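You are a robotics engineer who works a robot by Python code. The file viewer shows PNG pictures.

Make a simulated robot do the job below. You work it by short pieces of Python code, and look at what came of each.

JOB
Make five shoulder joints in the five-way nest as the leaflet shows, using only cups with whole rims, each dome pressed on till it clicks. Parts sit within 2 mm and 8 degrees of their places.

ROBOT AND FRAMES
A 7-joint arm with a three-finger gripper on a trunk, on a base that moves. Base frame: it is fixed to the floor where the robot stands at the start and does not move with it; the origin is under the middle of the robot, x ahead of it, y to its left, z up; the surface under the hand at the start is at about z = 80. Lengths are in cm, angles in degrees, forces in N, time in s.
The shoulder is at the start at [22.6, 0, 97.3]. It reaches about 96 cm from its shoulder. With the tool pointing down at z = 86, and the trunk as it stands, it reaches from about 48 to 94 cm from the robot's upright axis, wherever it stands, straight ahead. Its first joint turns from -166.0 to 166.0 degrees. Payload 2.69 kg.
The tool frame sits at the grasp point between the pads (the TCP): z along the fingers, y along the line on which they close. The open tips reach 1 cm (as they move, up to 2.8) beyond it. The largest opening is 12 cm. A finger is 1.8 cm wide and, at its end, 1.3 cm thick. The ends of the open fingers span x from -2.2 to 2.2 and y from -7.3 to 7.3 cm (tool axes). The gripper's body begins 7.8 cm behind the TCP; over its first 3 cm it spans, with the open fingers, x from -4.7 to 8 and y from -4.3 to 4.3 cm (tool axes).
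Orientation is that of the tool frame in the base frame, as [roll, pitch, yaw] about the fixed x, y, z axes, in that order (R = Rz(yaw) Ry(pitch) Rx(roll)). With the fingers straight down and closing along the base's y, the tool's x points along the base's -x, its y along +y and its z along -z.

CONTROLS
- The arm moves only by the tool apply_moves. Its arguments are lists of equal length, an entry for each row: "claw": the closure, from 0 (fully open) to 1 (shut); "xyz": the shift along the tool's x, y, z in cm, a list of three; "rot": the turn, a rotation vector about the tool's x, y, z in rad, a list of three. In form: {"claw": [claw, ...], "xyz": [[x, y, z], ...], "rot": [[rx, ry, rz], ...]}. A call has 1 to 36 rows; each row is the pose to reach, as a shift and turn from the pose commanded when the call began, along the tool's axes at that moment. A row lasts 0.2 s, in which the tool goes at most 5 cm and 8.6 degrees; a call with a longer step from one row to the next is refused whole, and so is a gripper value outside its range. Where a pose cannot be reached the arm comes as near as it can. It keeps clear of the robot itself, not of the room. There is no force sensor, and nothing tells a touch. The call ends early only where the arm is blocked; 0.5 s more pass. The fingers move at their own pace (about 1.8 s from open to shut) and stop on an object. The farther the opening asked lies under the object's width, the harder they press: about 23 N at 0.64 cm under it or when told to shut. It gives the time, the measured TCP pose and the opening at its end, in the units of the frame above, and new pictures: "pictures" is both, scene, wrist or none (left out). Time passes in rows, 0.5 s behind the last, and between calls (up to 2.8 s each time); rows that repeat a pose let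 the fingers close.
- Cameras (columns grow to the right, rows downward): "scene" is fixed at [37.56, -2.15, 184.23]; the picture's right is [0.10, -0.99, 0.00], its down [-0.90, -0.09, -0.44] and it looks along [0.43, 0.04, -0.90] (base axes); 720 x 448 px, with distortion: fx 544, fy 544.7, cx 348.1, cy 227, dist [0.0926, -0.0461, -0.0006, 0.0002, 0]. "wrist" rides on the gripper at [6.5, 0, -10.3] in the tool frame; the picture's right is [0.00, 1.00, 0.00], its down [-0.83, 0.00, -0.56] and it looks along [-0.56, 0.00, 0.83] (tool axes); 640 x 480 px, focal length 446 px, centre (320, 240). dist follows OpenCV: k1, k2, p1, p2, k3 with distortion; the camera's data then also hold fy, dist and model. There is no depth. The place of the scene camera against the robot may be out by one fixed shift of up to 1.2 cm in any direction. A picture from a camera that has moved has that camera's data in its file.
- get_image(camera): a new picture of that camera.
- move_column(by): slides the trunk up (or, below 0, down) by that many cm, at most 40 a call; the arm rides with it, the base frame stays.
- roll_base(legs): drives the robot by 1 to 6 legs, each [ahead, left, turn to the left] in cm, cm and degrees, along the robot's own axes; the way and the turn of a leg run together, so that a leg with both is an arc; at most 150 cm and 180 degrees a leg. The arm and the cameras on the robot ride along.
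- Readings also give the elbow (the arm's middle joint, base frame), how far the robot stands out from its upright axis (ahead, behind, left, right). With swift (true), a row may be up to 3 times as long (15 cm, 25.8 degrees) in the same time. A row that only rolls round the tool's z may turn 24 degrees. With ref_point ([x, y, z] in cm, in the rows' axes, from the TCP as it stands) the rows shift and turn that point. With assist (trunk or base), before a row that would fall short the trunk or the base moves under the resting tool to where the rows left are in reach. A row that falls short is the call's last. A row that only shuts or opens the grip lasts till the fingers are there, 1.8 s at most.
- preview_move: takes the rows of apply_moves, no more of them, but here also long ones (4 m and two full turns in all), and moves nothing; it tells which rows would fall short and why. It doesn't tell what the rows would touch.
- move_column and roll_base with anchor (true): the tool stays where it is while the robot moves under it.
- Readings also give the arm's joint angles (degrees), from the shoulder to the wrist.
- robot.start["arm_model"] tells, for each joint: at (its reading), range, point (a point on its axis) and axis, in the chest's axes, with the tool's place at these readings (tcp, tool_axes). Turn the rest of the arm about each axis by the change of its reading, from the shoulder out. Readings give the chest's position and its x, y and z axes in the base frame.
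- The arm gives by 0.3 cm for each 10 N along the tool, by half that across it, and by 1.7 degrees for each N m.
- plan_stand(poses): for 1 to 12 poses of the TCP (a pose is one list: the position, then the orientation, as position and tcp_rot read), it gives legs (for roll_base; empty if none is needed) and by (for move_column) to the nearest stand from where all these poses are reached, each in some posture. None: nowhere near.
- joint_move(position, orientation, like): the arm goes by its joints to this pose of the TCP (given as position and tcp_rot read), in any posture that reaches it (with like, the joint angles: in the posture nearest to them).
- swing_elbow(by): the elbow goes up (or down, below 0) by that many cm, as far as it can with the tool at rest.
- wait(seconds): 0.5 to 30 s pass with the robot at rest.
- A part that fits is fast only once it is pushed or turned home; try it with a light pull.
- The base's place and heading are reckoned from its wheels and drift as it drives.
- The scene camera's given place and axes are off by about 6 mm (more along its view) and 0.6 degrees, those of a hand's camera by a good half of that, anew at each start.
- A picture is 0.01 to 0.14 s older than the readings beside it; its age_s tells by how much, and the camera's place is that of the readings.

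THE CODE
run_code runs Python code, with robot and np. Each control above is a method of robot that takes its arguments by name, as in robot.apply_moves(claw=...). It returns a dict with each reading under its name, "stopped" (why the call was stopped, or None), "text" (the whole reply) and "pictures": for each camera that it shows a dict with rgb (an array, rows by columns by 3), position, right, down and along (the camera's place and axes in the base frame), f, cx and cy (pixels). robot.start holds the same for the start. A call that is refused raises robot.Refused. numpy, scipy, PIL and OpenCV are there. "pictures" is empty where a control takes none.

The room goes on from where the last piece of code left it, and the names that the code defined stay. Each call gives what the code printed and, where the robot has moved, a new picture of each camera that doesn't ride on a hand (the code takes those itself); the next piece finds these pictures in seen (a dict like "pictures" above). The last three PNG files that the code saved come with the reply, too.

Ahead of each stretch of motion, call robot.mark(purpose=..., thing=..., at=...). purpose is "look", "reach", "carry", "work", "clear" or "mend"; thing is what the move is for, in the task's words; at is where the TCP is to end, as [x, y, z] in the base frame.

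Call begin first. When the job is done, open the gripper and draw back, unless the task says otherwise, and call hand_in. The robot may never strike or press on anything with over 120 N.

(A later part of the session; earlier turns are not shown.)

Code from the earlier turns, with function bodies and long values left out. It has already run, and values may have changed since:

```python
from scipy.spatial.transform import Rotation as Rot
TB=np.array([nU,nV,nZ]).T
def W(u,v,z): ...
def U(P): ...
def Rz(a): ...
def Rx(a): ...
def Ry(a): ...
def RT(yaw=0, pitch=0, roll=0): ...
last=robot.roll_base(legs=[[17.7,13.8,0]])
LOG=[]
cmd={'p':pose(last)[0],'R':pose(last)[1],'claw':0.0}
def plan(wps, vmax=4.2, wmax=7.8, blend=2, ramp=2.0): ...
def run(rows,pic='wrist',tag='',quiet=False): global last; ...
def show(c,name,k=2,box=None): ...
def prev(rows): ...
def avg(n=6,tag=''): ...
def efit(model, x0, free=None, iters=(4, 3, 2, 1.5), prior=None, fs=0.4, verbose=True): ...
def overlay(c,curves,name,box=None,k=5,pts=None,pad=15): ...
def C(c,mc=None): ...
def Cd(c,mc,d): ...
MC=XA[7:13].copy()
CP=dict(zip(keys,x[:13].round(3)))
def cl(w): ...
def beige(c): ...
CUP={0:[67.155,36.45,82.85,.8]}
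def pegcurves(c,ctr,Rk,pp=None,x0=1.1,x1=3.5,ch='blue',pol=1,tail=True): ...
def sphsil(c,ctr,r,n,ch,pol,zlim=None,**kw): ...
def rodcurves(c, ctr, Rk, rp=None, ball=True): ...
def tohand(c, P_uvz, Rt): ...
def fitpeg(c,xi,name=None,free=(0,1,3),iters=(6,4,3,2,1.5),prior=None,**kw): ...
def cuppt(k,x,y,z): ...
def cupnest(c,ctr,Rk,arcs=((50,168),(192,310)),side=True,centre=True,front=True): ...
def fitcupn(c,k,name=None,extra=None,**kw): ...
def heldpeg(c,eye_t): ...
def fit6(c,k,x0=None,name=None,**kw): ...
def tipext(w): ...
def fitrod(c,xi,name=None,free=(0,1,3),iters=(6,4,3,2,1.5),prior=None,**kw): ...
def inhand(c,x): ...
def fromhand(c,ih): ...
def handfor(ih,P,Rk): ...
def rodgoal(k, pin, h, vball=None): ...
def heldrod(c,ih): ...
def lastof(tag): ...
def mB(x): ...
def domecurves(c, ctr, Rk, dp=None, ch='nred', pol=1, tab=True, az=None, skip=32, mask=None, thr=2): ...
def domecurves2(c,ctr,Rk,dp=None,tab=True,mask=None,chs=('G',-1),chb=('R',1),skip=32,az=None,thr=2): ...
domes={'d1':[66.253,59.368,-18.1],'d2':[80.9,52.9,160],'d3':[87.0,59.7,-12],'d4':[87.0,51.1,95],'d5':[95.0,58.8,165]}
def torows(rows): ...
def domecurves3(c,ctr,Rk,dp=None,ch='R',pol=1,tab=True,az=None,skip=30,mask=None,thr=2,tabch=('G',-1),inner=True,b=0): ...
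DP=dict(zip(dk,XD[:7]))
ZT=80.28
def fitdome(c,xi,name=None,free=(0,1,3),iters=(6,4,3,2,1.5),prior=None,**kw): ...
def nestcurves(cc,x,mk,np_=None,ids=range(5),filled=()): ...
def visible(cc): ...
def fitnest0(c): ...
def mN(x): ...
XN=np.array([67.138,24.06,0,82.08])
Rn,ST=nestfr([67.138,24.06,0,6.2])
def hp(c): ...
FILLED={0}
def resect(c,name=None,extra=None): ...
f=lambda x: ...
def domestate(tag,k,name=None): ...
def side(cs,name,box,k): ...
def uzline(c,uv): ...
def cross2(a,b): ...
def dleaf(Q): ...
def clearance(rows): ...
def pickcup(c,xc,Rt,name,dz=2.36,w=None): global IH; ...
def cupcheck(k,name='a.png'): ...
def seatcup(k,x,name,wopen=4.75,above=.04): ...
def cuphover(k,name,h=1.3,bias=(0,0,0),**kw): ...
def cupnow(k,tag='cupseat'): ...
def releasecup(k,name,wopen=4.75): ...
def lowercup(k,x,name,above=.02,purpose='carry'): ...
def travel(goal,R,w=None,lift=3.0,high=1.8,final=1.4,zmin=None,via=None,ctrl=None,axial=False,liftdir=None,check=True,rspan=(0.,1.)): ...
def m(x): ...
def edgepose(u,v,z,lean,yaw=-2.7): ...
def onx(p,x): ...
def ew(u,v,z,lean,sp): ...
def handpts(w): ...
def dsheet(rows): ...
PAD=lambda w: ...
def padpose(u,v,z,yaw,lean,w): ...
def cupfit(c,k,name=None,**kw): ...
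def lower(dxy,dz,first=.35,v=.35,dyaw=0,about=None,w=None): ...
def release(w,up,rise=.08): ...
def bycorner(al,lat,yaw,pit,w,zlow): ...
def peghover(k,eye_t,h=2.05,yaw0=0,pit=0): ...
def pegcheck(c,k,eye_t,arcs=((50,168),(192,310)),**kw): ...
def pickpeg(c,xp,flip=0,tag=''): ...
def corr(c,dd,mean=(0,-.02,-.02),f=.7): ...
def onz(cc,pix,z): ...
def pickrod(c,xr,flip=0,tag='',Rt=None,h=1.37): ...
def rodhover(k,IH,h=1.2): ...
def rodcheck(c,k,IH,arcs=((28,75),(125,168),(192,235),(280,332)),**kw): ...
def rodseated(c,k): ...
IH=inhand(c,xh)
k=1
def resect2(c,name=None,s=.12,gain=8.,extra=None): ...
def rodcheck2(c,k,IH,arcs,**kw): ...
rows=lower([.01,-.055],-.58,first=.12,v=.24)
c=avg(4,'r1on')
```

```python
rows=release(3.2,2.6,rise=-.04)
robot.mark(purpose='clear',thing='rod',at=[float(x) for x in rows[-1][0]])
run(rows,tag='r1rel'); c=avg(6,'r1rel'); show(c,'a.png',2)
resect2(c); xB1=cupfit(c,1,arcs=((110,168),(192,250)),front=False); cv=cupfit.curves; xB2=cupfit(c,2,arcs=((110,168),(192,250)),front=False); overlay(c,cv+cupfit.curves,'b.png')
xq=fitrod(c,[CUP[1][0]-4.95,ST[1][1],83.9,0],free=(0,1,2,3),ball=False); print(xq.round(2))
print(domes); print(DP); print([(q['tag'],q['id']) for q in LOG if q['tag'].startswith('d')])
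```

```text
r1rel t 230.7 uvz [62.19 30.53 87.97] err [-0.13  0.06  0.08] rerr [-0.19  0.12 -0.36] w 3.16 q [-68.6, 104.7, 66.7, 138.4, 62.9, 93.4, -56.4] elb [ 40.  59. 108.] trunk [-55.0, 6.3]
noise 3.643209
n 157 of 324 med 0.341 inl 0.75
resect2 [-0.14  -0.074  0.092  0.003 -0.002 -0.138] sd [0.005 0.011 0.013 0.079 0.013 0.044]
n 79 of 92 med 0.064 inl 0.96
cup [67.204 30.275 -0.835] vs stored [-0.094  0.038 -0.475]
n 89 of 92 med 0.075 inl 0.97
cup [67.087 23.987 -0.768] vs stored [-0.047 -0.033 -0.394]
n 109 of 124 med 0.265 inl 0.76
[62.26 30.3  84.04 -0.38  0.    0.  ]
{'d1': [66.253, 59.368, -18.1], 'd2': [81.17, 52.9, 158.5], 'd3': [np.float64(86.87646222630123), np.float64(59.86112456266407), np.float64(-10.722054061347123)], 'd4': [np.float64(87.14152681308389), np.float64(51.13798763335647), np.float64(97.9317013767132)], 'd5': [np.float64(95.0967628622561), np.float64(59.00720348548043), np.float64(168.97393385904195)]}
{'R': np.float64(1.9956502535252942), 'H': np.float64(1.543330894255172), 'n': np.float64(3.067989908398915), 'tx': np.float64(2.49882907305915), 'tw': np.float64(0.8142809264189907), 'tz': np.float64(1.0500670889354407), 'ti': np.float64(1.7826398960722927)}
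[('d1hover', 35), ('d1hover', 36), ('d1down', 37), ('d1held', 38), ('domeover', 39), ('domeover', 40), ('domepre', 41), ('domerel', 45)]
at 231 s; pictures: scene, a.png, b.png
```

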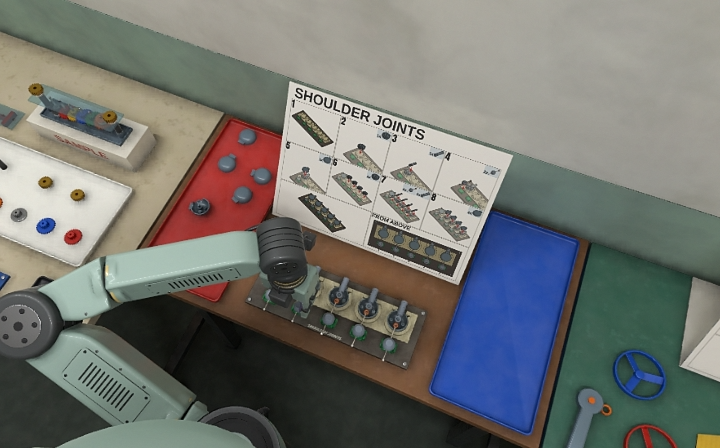

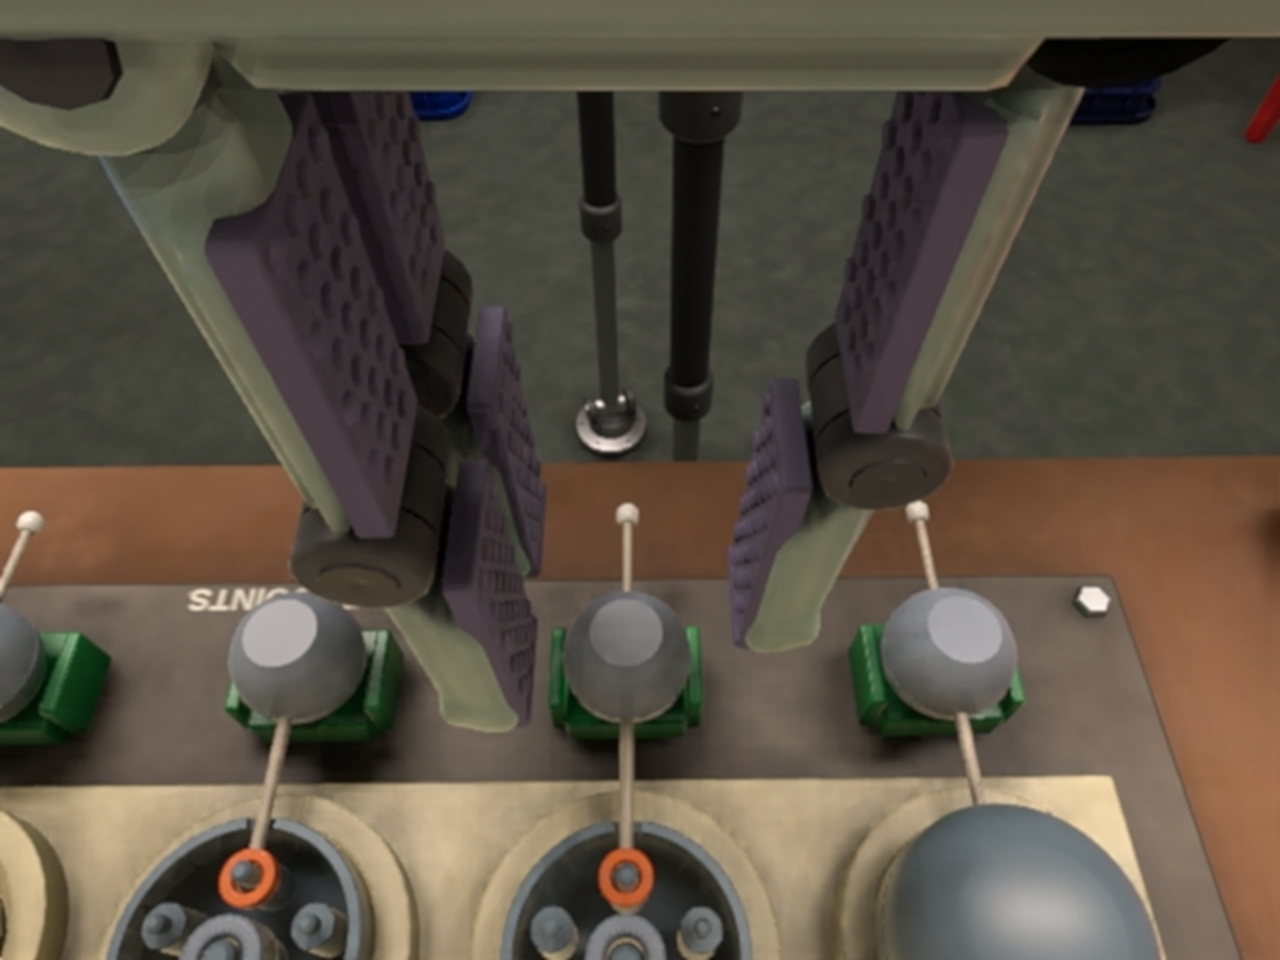

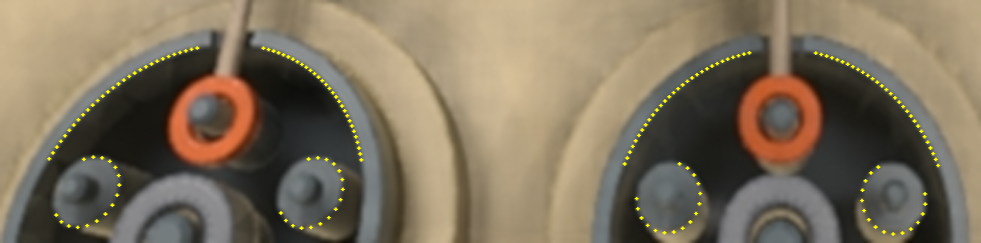

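```python
CUP[1]=[67.254,30.279,82.84,-.6]
xd=np.array([86.88,59.86,ZT,-10.7]); g=W(xd[0],xd[1],86.6); Rg=RT(xd[3]+180)
rows=travel(g,Rg,w=5.0,lift=.6,check=False,final=1.2,zmin=89,ctrl=(64,60)); print([U(r[0]).round(1).tolist() for r in rows]); r=rows+[(g-[0,0,3.1],Rg,cl(5.0))]; print(prev(r),clearance(r))
qs=[LOG[i] for i in (37,38,40,41)]; side(qs,'c.png',(200,150,440,450),1.6)
print([(q['tag'],q['id'],U(q['cmd'][0]).round(2),q['width']) for q in LOG[35:47]])
```

```text
15 every row is in reach {'leaf': (9.6, 11), 'wall': (3.8, 14), 'wrist-leaf': (10.9, 14), 'arm-leaf': (12.8, 14), 'low': (83.6, 14), 'reach': (64.7, 13)}
[[62.4, 30.9, 88.2], [62.6, 33.1, 88.9], [63.1, 36.9, 89.4], [63.9, 40.7, 89.5], [65.0, 44.5, 89.5], [66.6, 48.2, 89.5], [68.7, 51.5, 89.5], [71.4, 54.4, 89.5], [74.5, 56.7, 89.5], [78.1, 58.4, 89.5], [81.8, 59.3, 89.4], [84.9, 59.7, 88.9], [86.4, 59.8, 87.8], [86.9, 59.9, 86.9], [86.9, 59.9, 86.6]]
every row is in reach {'leaf': (9.6, 11), 'wall': (3.8, 15), 'wrist-leaf': (10.2, 15), 'arm-leaf': (11.6, 15), 'low': (80.5, 15), 'reach': (64.7, 13)}
[('d1hover', 35, array([66.25, 59.37, 87.  ]), 5.02), ('d1hover', 36, array([66.25, 59.37, 87.  ]), 5.02), ('d1down', 37, array([66.25, 59.41, 83.46]), 5.02), ('d1held', 38, array([66.25, 59.41, 83.46]), 3.87), ('domeover', 39, array([67.21, 36.3 , 87.12]), 3.87), ('domeover', 40, array([67.21, 36.3 , 87.12]), 3.87), ('domepre', 41, array([67.38, 36.53, 86.52]), 3.87), ('press1', 42, array([67.36, 36.49, 85.82]), 3.87), ('press2', 43, array([67.36, 36.48, 85.22]), 3.87), ('pull', 44, array([67.3 , 36.45, 86.24]), 3.87), ('domerel', 45, array([67.3 , 36.48, 85.88]), 4.95), ('c6hover', 46, array([80.61, 59.82, 87.  ]), 4.86)]
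at 231 s; pictures: scene, c.png
```

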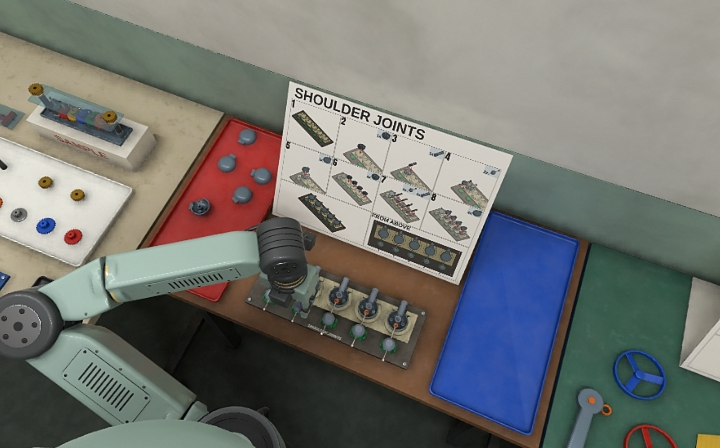

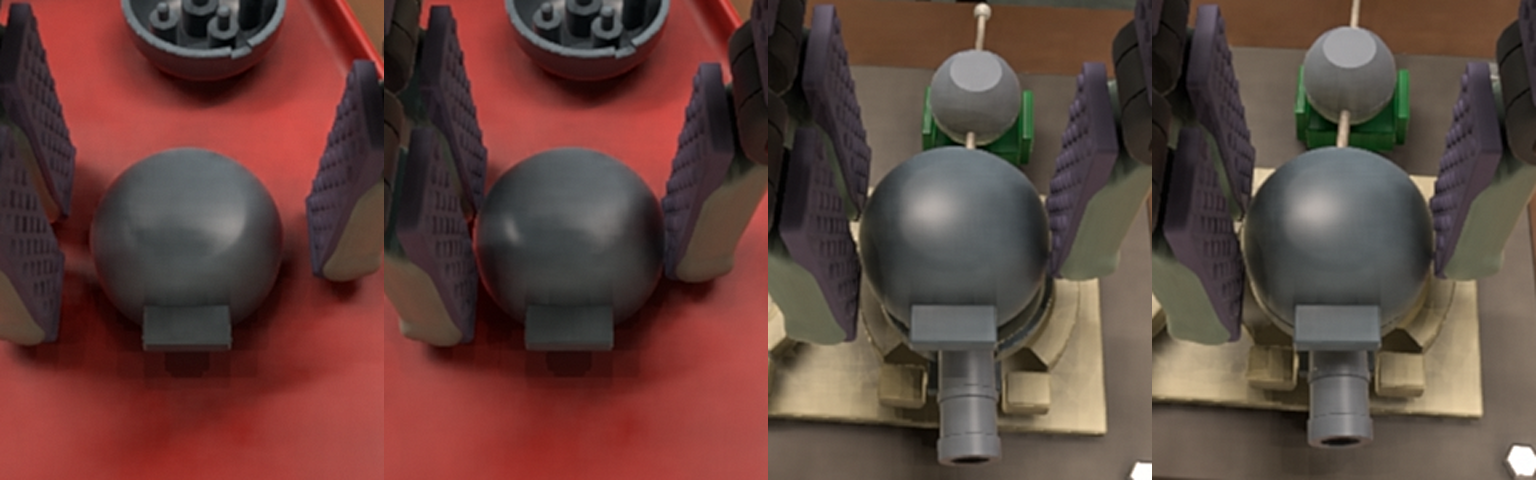

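```python
robot.mark(purpose='reach',thing='dome',at=[float(x) for x in g-[0,0,3.12]])
run(rows,tag='d3hov'); c=avg(4,'d3hov'); show(c,'a.png',2)
xd=fitdome(c,xd[:4],'b.png',iters=(9,6,4,3,2,1.5)); p,Rh=hp(c); print(xd.round(3),U(p).round(3),Rh.T@(W(*xd[:3])-p))
q=LOG[38]; xq=fitdome(q,[66.253,59.368,ZT,-18.1]); print(inhand(q,xq)[0].round(3)); q=LOG[37]; xq=fitdome(q,[66.253,59.368,ZT,-18.1]); print(inhand(q,xq)[0].round(3))
```

```text
d3hov t 234.0 uvz [86.88 59.68 86.57] err [-0.   -0.18 -0.03] rerr [-0.14  0.33  0.3 ] w 5.0 q [-49.3, 101.6, 86.7, 64.2, 80.8, 98.2, 11.5] elb [ 52.  56. 105.] trunk [-55.0, 6.3]
noise 1.8111979
n 116 of 116 med 0.333 inl 0.81
[ 86.778  59.973  80.28  -10.994   0.      0.   ] [86.887 59.722 86.572] [-0.1355274  -0.24099822  6.29154124]
n 95 of 116 med 0.31 inl 0.74
[-0.004 -0.037  3.17 ]
n 93 of 116 med 0.194 inl 0.89
[ 0.017 -0.054  3.17 ]
at 234 s; pictures: scene, a.png, b.png
```

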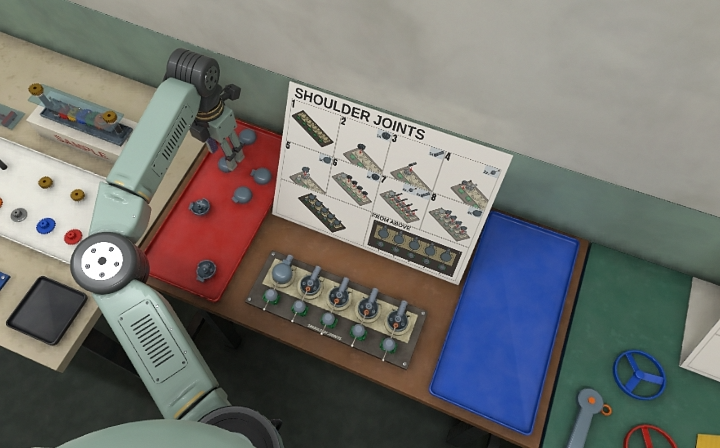

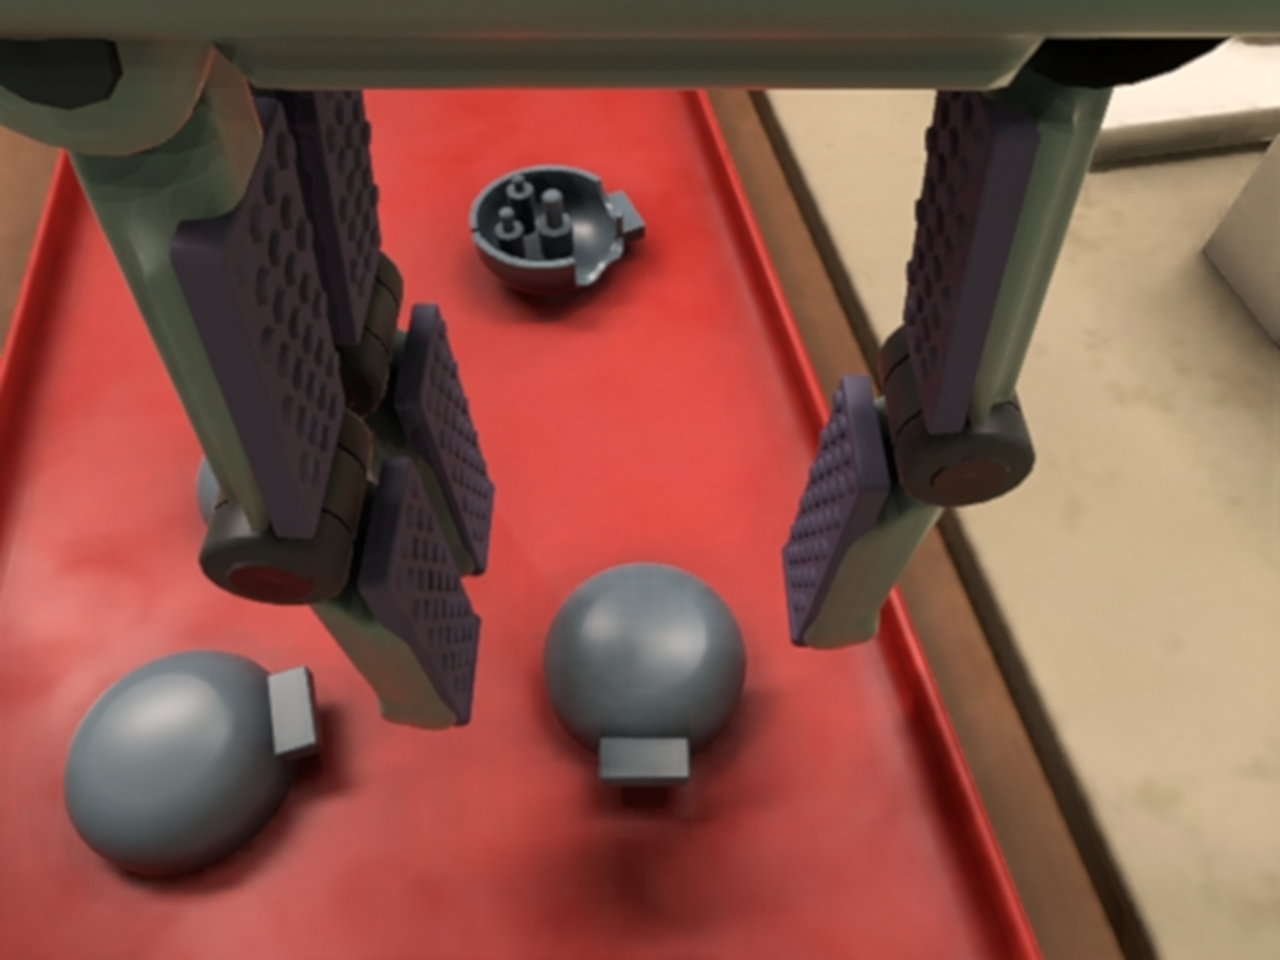

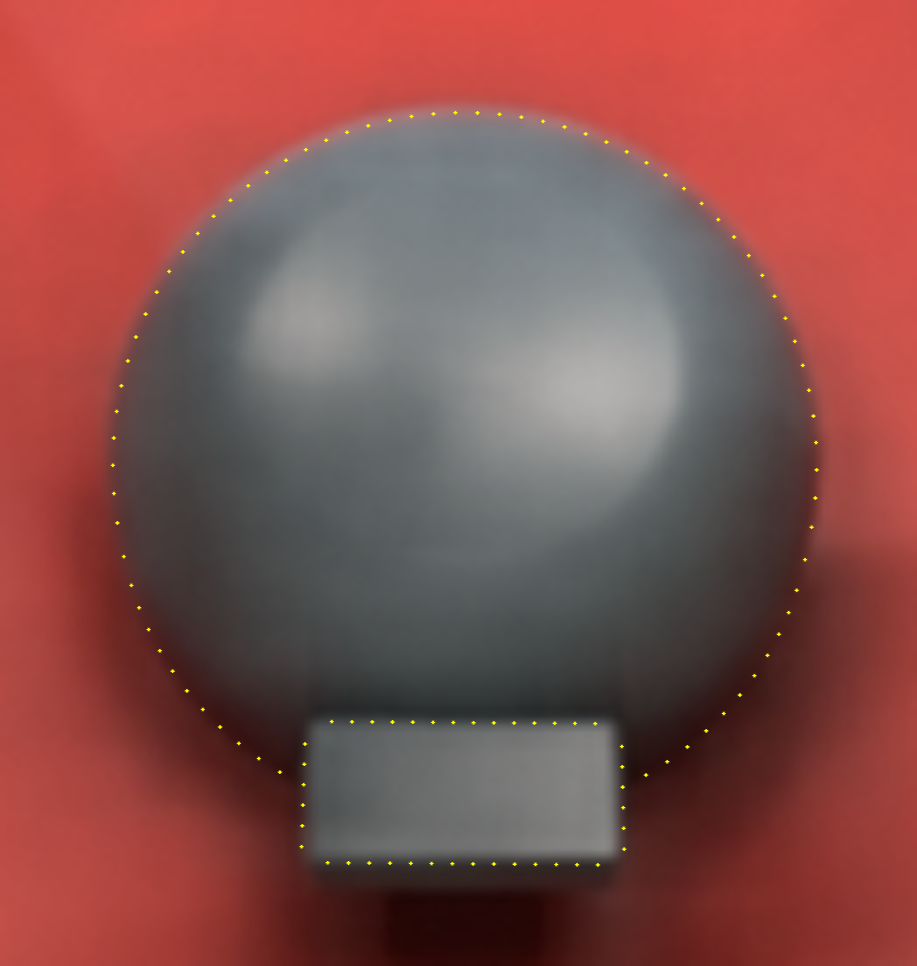

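```python
def downdome(c,xd,Rt,h=3.16,first=1.6):
    P=xd[:3]+U(Rt@[0,.04,-h]); pg,Rg=tohand(c,P,Rt); ax=-Rg[:,2]
    return plan([(pg+ax*first,Rg,None,1.3),(pg,Rg,None,.7)],blend=1)
rows=downdome(c,xd,RT(xd[3]+180)); pg,Rg=rows[-1][:2]
rows+=[(pg,Rg,cmd['claw']),(pg,Rg,cl(3.0)),(pg,Rg,cl(3.0))]
run(rows,tag='d3grip'); c=avg(6,'d3grip'); show(c,'a.png',2)
xh=fitdome(c,xd[:4],'b.png',az=np.r_[30:62:4,120:241:4,298:331:4]); xz=fitdome(c,xh[:4],free=(0,1,2,3),az=np.r_[30:62:4,120:241:4,298:331:4]); IH=inhand(c,xh); print(xh.round(3),xz.round(3),U(hp(c)[0]).round(3),IH[0].round(3))
q=LOG[38]; xq=fitdome(q,[66.253,59.368,ZT,-18.1],free=(0,1,2,3),az=np.r_[30:62:4,120:241:4,298:331:4]); print(xq.round(3),inhand(q,xq)[0].round(3))
```

```text
d3grip t 236.1 uvz [86.6  60.1  83.63] err [-0.16  0.02  0.16] rerr [0.   0.15 0.07] w 3.96 q [-50.6, 99.3, 88.0, 66.6, 82.3, 95.5, 11.7] elb [ 51.  56. 103.] trunk [-55.0, 6.3]
noise 2.674139
n 71 of 88 med 0.21 inl 0.99
n 71 of 88 med 0.207 inl 0.97
[ 86.881  60.035  80.28  -10.109   0.      0.   ] [ 86.88   60.035  80.278 -10.103   0.      0.   ] [86.712 60.02  83.501] [ 0.161 -0.043  3.221]
n 65 of 88 med 0.172 inl 0.85
[ 66.532  59.265  80.675 -17.603   0.      0.   ] [ 0.263 -0.025  2.774]
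at 236 s; pictures: scene, a.png, b.png
```

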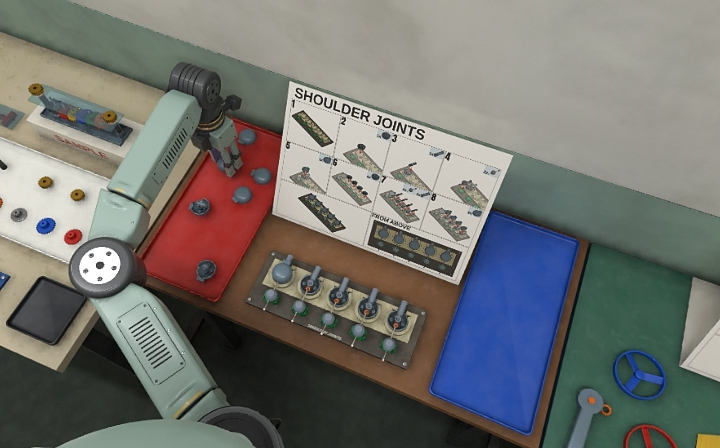

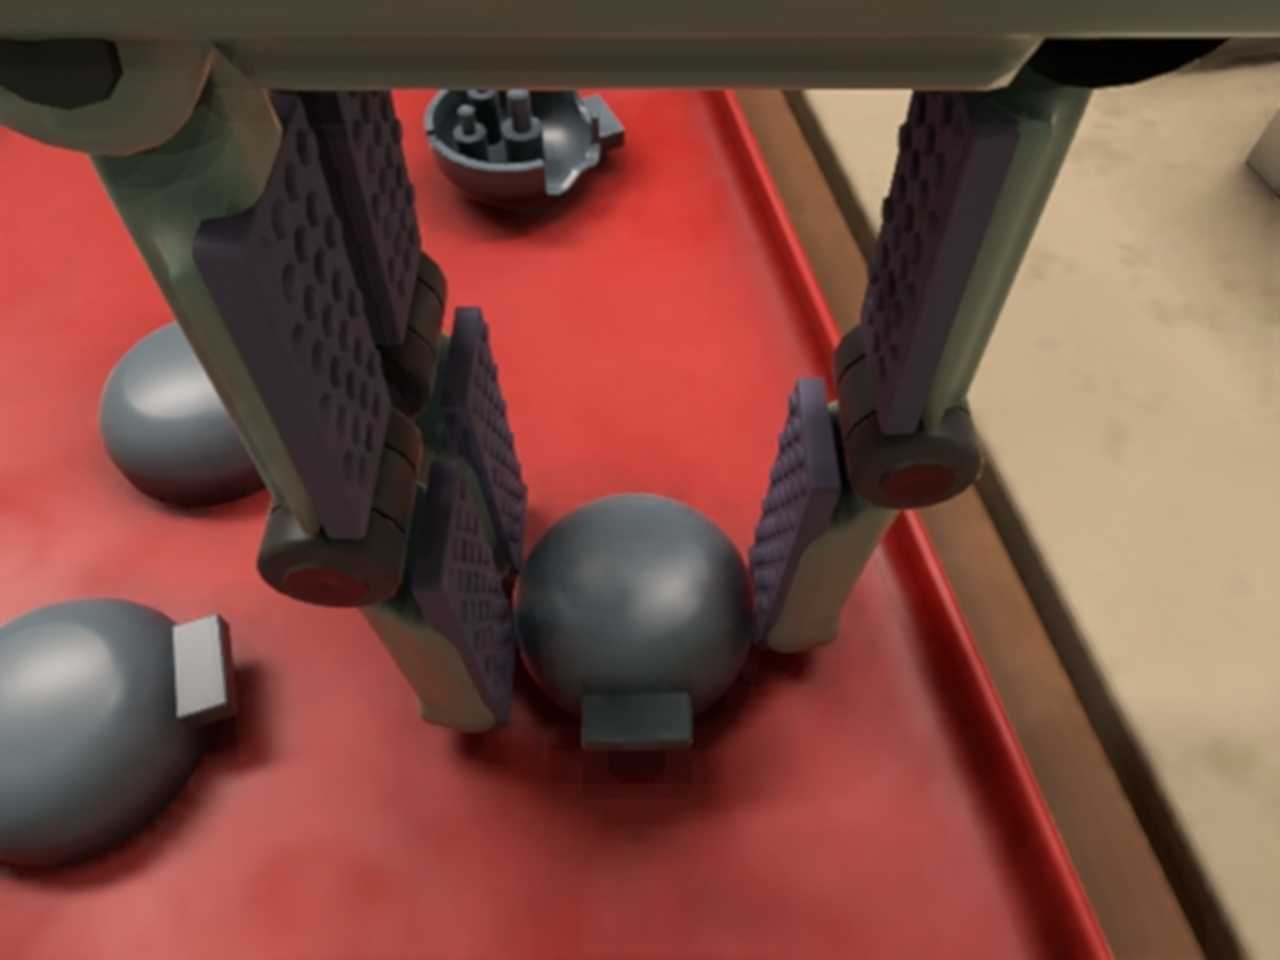

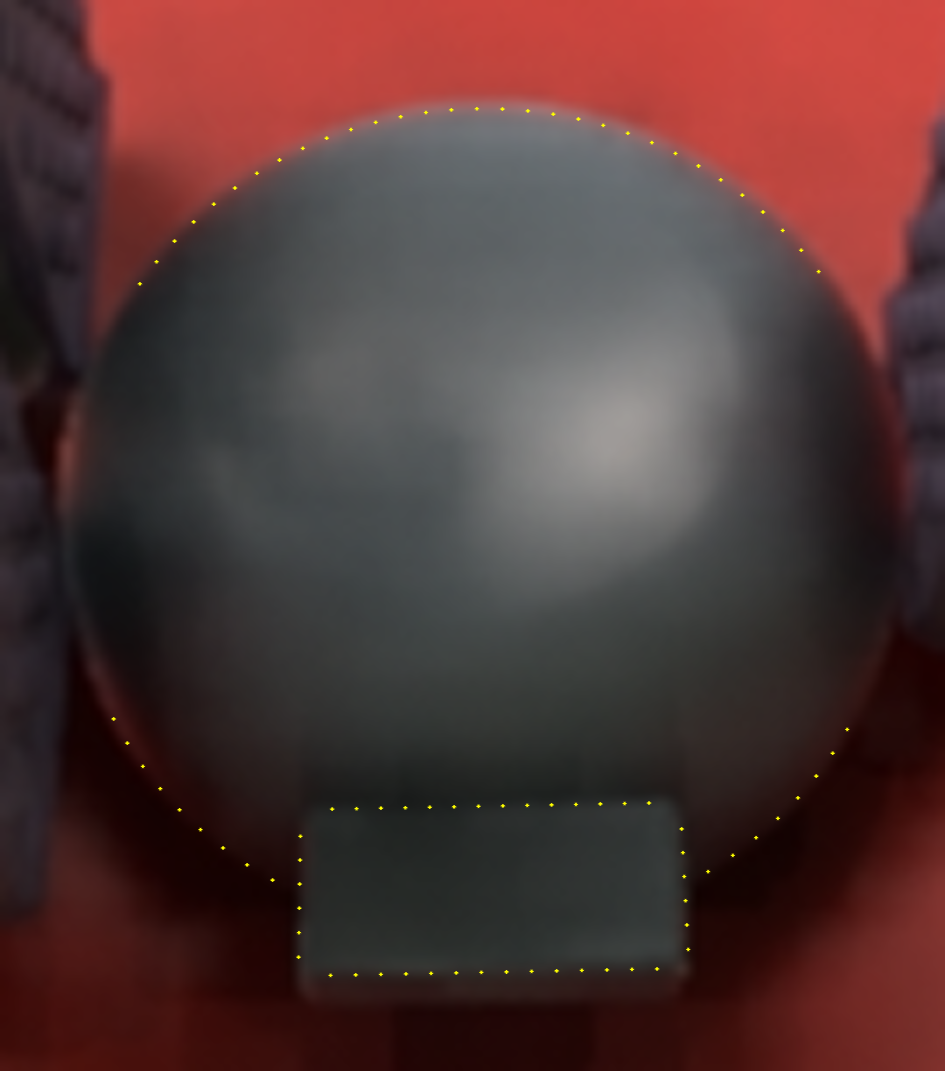

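```python
xh2=fitdome(c,[*xh[:2],ZT-.04,xh[3]],az=np.r_[30:62:4,120:241:4,298:331:4]); IH=inhand(c,xh2); print(IH[0].round(3))
k=1
def domehover(k,IH,h=1.1,bias=(0,0,0)):
    g,Rg=handfor(IH,cuppt(k,0,0,h),Rz(CUP[k][3])); return g-TB@np.array(bias,float),Rg
g,Rg=domehover(k,IH,bias=(-.1,-.17,.05))
rows=travel(g,Rg,lift=3.0,final=1.2,zmin=89.6,ctrl=(66,60)); print([U(r[0]).round(1).tolist() for r in rows])
robot.mark(purpose='carry',thing='dome',at=[float(x) for x in g+[0,0,-1.1]])
run(rows,tag='d3over'); c=avg(6,'d3over'); show(c,'a.png',2)
resect(c); print(fromhand(c,IH).round(3)); resect2(c,'c.png'); xd=fromhand(c,IH); print(xd.round(3),'cup-dome',(np.array(CUP[k])-xd[:4]).round(3),'hp-cmd',U(hp(c)[0]-cmd['p']).round(3))
```

```text
n 71 of 88 med 0.158 inl 0.93
[ 0.144 -0.037  3.261]
16 every row is in reach {'leaf': (9.7, 6), 'wall': (3.9, 0), 'wrist-leaf': (10.5, 0), 'arm-leaf': (11.9, 0), 'low': (80.8, 0), 'reach': (64.3, 1)}
[[86.8, 60.1, 83.9], [86.7, 60.1, 85.2], [85.5, 60.0, 87.2], [82.7, 59.6, 88.9], [79.1, 58.5, 89.6], [75.7, 56.7, 89.6], [72.8, 54.0, 89.6], [70.6, 50.7, 89.6], [69.1, 47.1, 89.6], [68.1, 43.2, 89.6], [67.5, 39.3, 89.6], [67.2, 35.5, 89.5], [67.2, 32.5, 89.1], [67.2, 30.9, 88.2], [67.2, 30.4, 87.4], [67.2, 30.4, 87.2]]
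d3over t 239.6 uvz [67.17 30.19 87.22] err [-0.04 -0.22  0.07] rerr [-0.09  0.23 -0.15] w 3.96 q [-62.3, 107.3, 73.5, 131.1, 66.1, 90.6, -52.4] elb [ 44.  58. 109.] trunk [-55.0, 6.3]
noise 4.15895
n 131 of 424 med 0.242 inl 0.83
resect [-0.063 -0.112 -0.001 -0.314  0.026 -0.019] sd [0.007 0.011 0.005 0.06  0.072 0.029]
[67.268 30.205 83.936 -0.753  0.152 -0.336]
n 131 of 424 med 0.237 inl 0.84
resect2 [-0.065 -0.111 -0.001 -0.319  0.    -0.019] sd [0.003 0.011 0.005 0.058 0.009 0.028]
[67.268 30.205 83.936 -0.753  0.126 -0.341] cup-dome [-0.014  0.074 -1.096  0.153] hp-cmd [-0.079 -0.224  0.046]
at 240 s; pictures: scene, a.png, c.png
```

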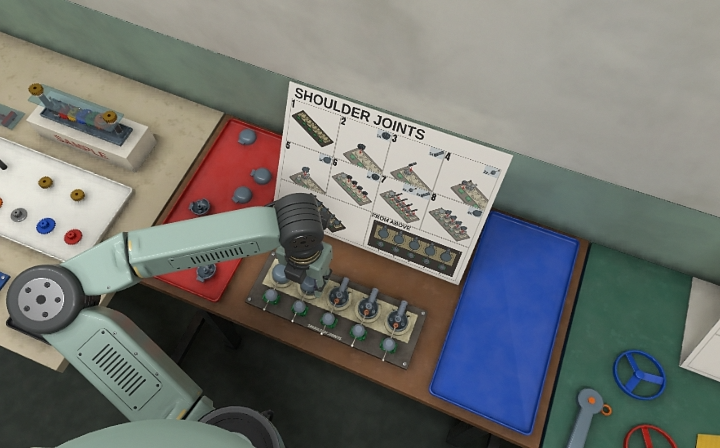

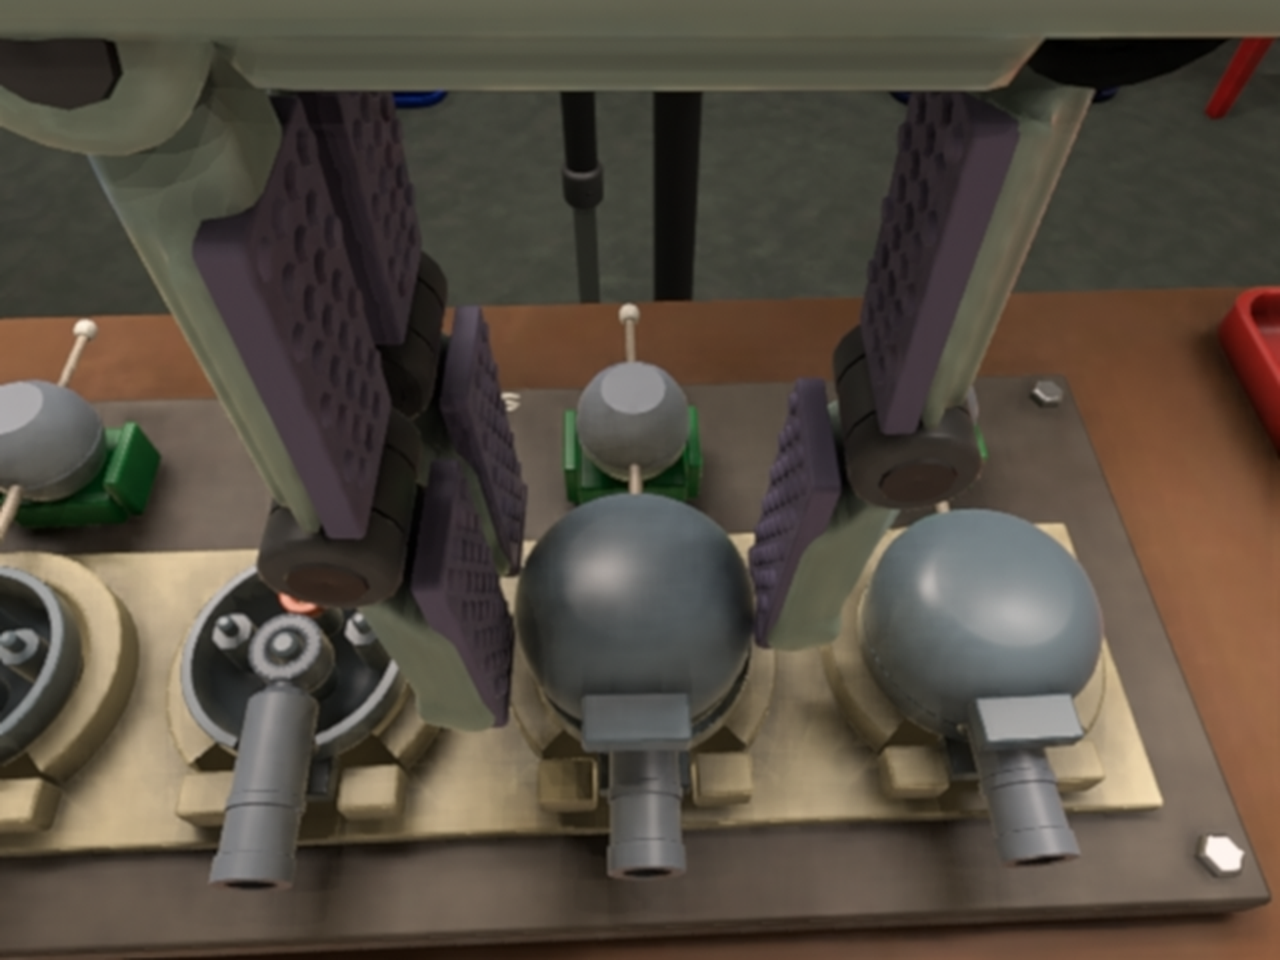

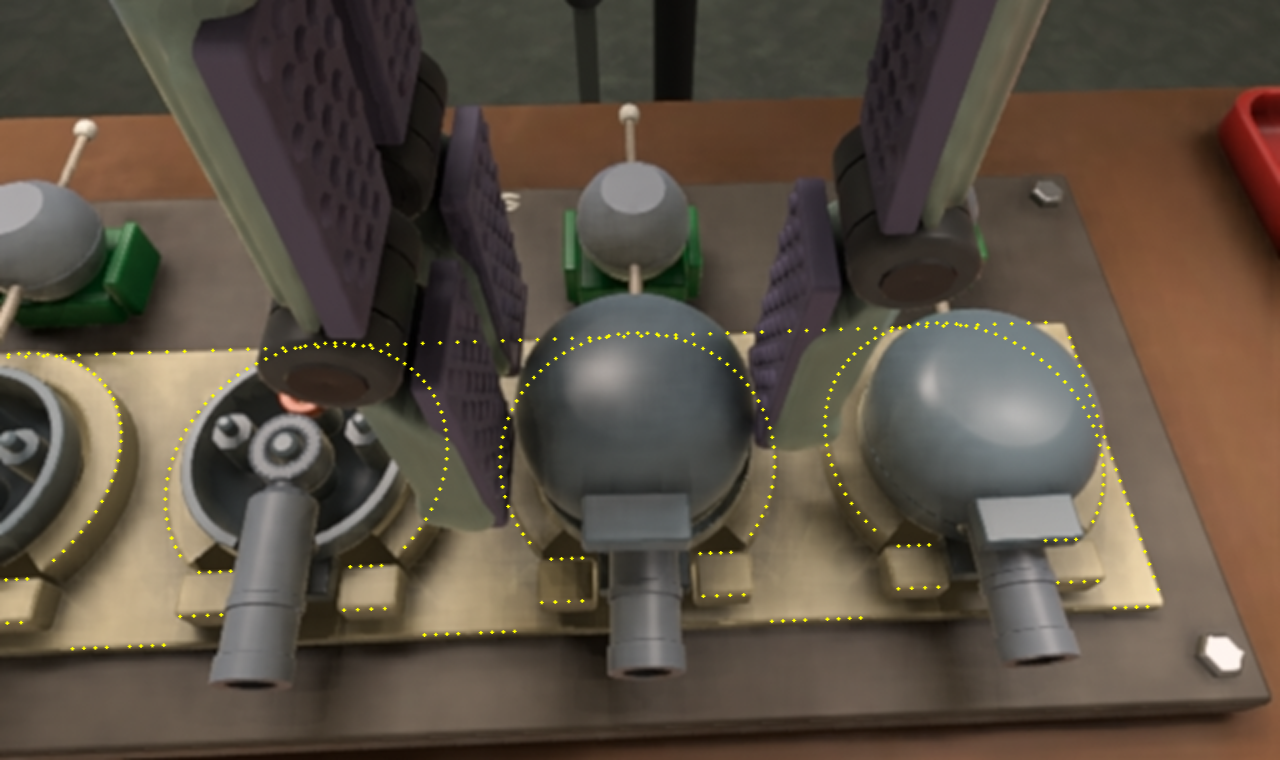

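```python
x2=cupfit(c,2,arcs=((30,75),(235,330)),front=False); cv=cupfit.curves
cc=C(c); f=lambda x: domecurves3(cc,[x[0],x[1],82.84],Rz(x[2]),az=np.r_[100:261:4],ch='G',pol=0,tabch=('G',0)); x0=efit(f,[67.138,36.40,2],iters=(4,3,2,1.5)); print('dome0',x0.round(3))
overlay(c,cv+f(x0),'b.png')
for i in (41,42,43,44):
    q=LOG[i]; print(q['tag'],U(hp(q)[0]).round(3),U(hp(q)[0]-q['cmd'][0]).round(3))
```

```text
n 85 of 92 med 0.088 inl 1.0
cup [67.092 24.04  -0.572] vs stored [-0.042  0.019 -0.199]
n 80 of 81 med 0.395 inl 0.68
dome0 [67.113 36.483  1.437]
domepre [67.253 36.353 86.491] [-0.13  -0.172 -0.029]
press1 [67.252 36.372 86.037] [-0.11  -0.118  0.217]
press2 [67.322 36.419 85.91 ] [-0.041 -0.061  0.69 ]
pull [67.204 36.34  86.233] [-0.098 -0.11  -0.006]
at 240 s; pictures: b.png
```

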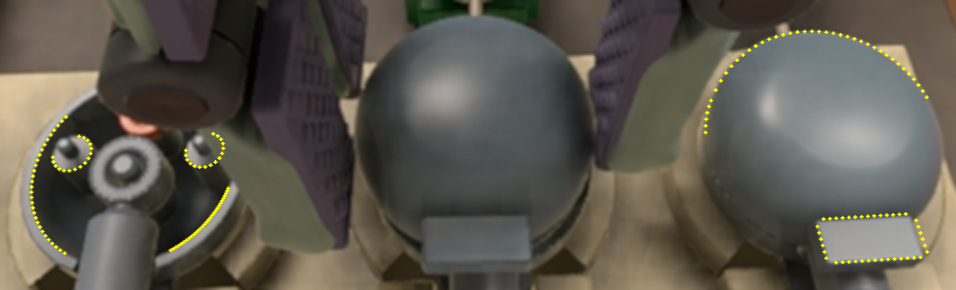

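```python
BB=np.array([-.042,.015,0,0])
CUPB={1:np.array(CUP[1])+BB}
rows=lower([-.05,.065],-.58,first=.3,v=.3)
run(rows,tag='d3pre'); c=avg(6,'d3pre'); show(c,'a.png',2)
resect2(c); xd=fromhand(c,IH); print(xd.round(3),'cup-dome',(CUPB[k]-xd[:4]).round(3),'hp-cmd',U(hp(c)[0]-cmd['p']).round(3)); x2=cupfit(c,2,arcs=((30,75),(235,330)),front=False)
```

```text
d3pre t 240.3 uvz [67.12 30.41 86.59] err [-0.04 -0.06  0.02] rerr [-0.09  0.13 -0.15] w 3.96 q [-62.6, 107.0, 74.2, 131.5, 66.9, 90.2, -52.3] elb [ 44.  58. 109.] trunk [-55.0, 6.3]
noise 4.2382274
n 125 of 424 med 0.228 inl 0.85
resect2 [-0.069 -0.043  0.027 -0.272  0.     0.025] sd [0.003 0.01  0.005 0.055 0.009 0.027]
[67.21  30.363 83.359 -0.799  0.112 -0.359] cup-dome [ 0.002 -0.069 -0.519  0.199] hp-cmd [-0.088 -0.131  0.049]
n 88 of 92 med 0.082 inl 0.99
cup [67.088 24.038 -0.624] vs stored [-0.045  0.017 -0.25 ]
at 240 s; pictures: scene, a.png
```

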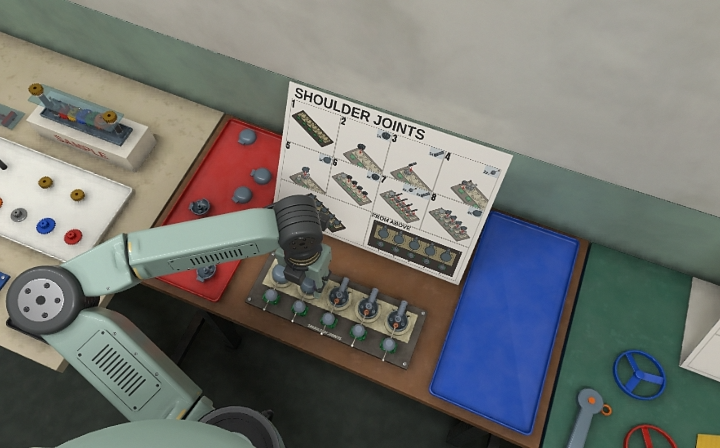

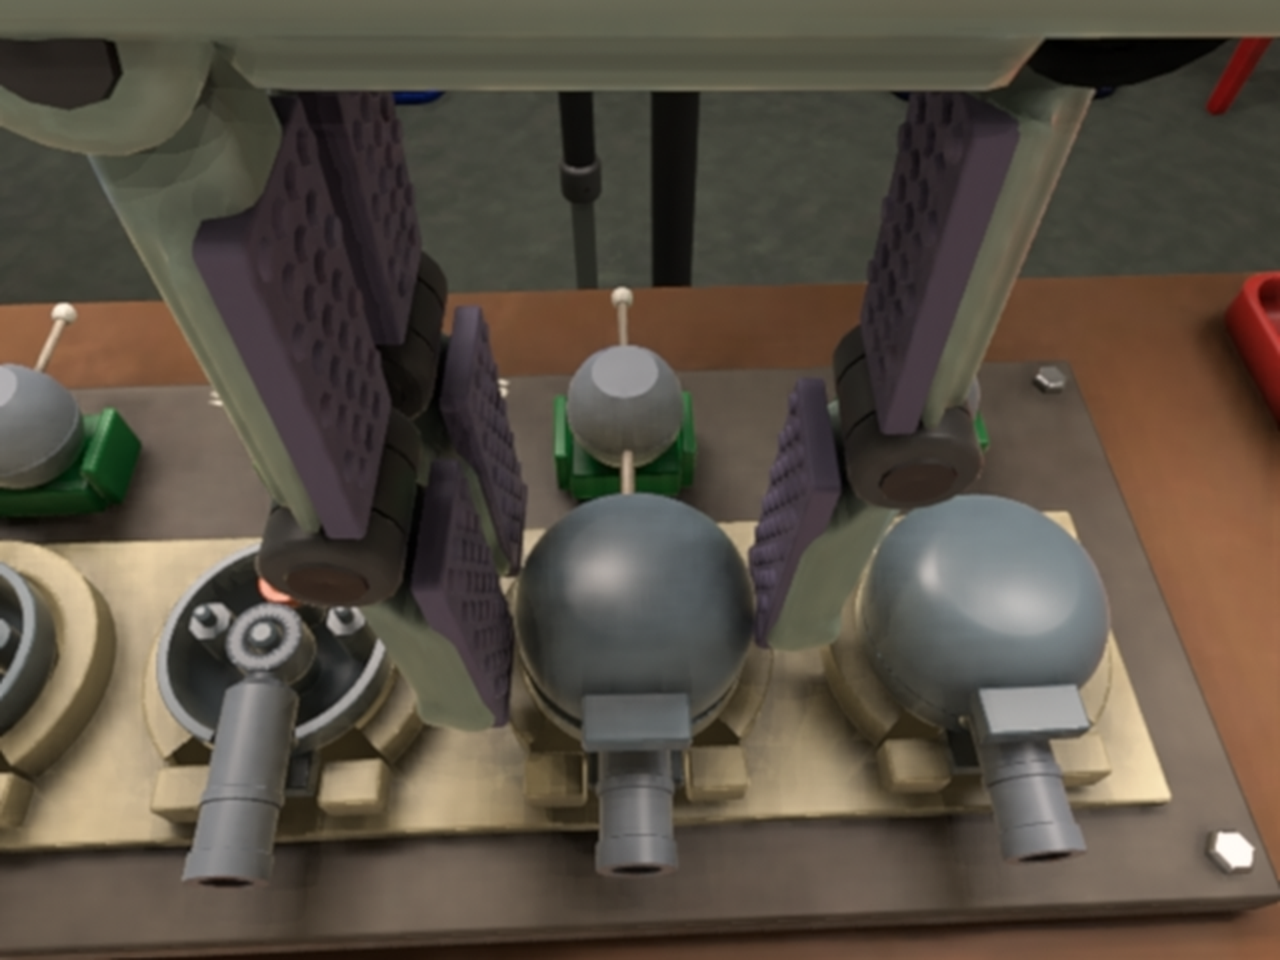

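```python
def domestate2(tag,k,ref,name=None,az=np.r_[150:211:4]):
    c=avg(6,tag); resect2(c); xd=fromhand(c,IH); cc=C(c)
    f=lambda x: domecurves3(cc,x[:3],Rz(x[3])@Ry(xd[4])@Rx(xd[5]),az=az,ch='G',pol=0,tabch=('G',0))
    ax=U(hp(c)[1]@[0,0,-1]); g=lambda y: f(np.r_[xd[:3]+ax*y[0],xd[3]]); y=efit(g,[0.],iters=(4,3,2,1.5),verbose=False)
    print('hand-dome',xd.round(3),'cup-dome',(np.array(ref)-xd[:4]).round(3),'slip up',y.round(3),'hp-cmd',U(hp(c)[0]-cmd['p']).round(3),'w',last['width'])
    if name: overlay(c,g(y),name,pad=45)
    return c,xd,y[0]
cpre=c
rows=lower([0,-.04],-.85,first=.12,v=.2)
robot.mark(purpose='work',thing='dome',at=[float(x) for x in rows[-1][0]])
run(rows,tag='d3press'); c,xd,sl=domestate2('d3press',k,CUPB[k],'b.png'); side([cpre,c],'a.png',(230,230,410,450),4)
```

```text
d3press t 241.5 uvz [67.05 30.42 86.21] err [-0.1  -0.01  0.49] rerr [-0.2  -0.07 -0.25] w 3.96 q [-62.5, 106.7, 75.0, 131.9, 67.7, 89.7, -52.4] elb [ 44.  58. 109.] trunk [-55.0, 6.3]
noise 3.9317713
n 127 of 424 med 0.254 inl 0.82
resect2 [-0.072 -0.089  0.148 -0.025  0.001  0.005] sd [0.004 0.011 0.005 0.059 0.01  0.031]
hand-dome [67.207 30.319 82.819 -0.843  0.003 -0.132] cup-dome [ 0.005 -0.025  0.021  0.243] slip up [0.081] hp-cmd [-0.097 -0.147  0.359] w 3.96
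at 242 s; pictures: scene, b.png, a.png
```

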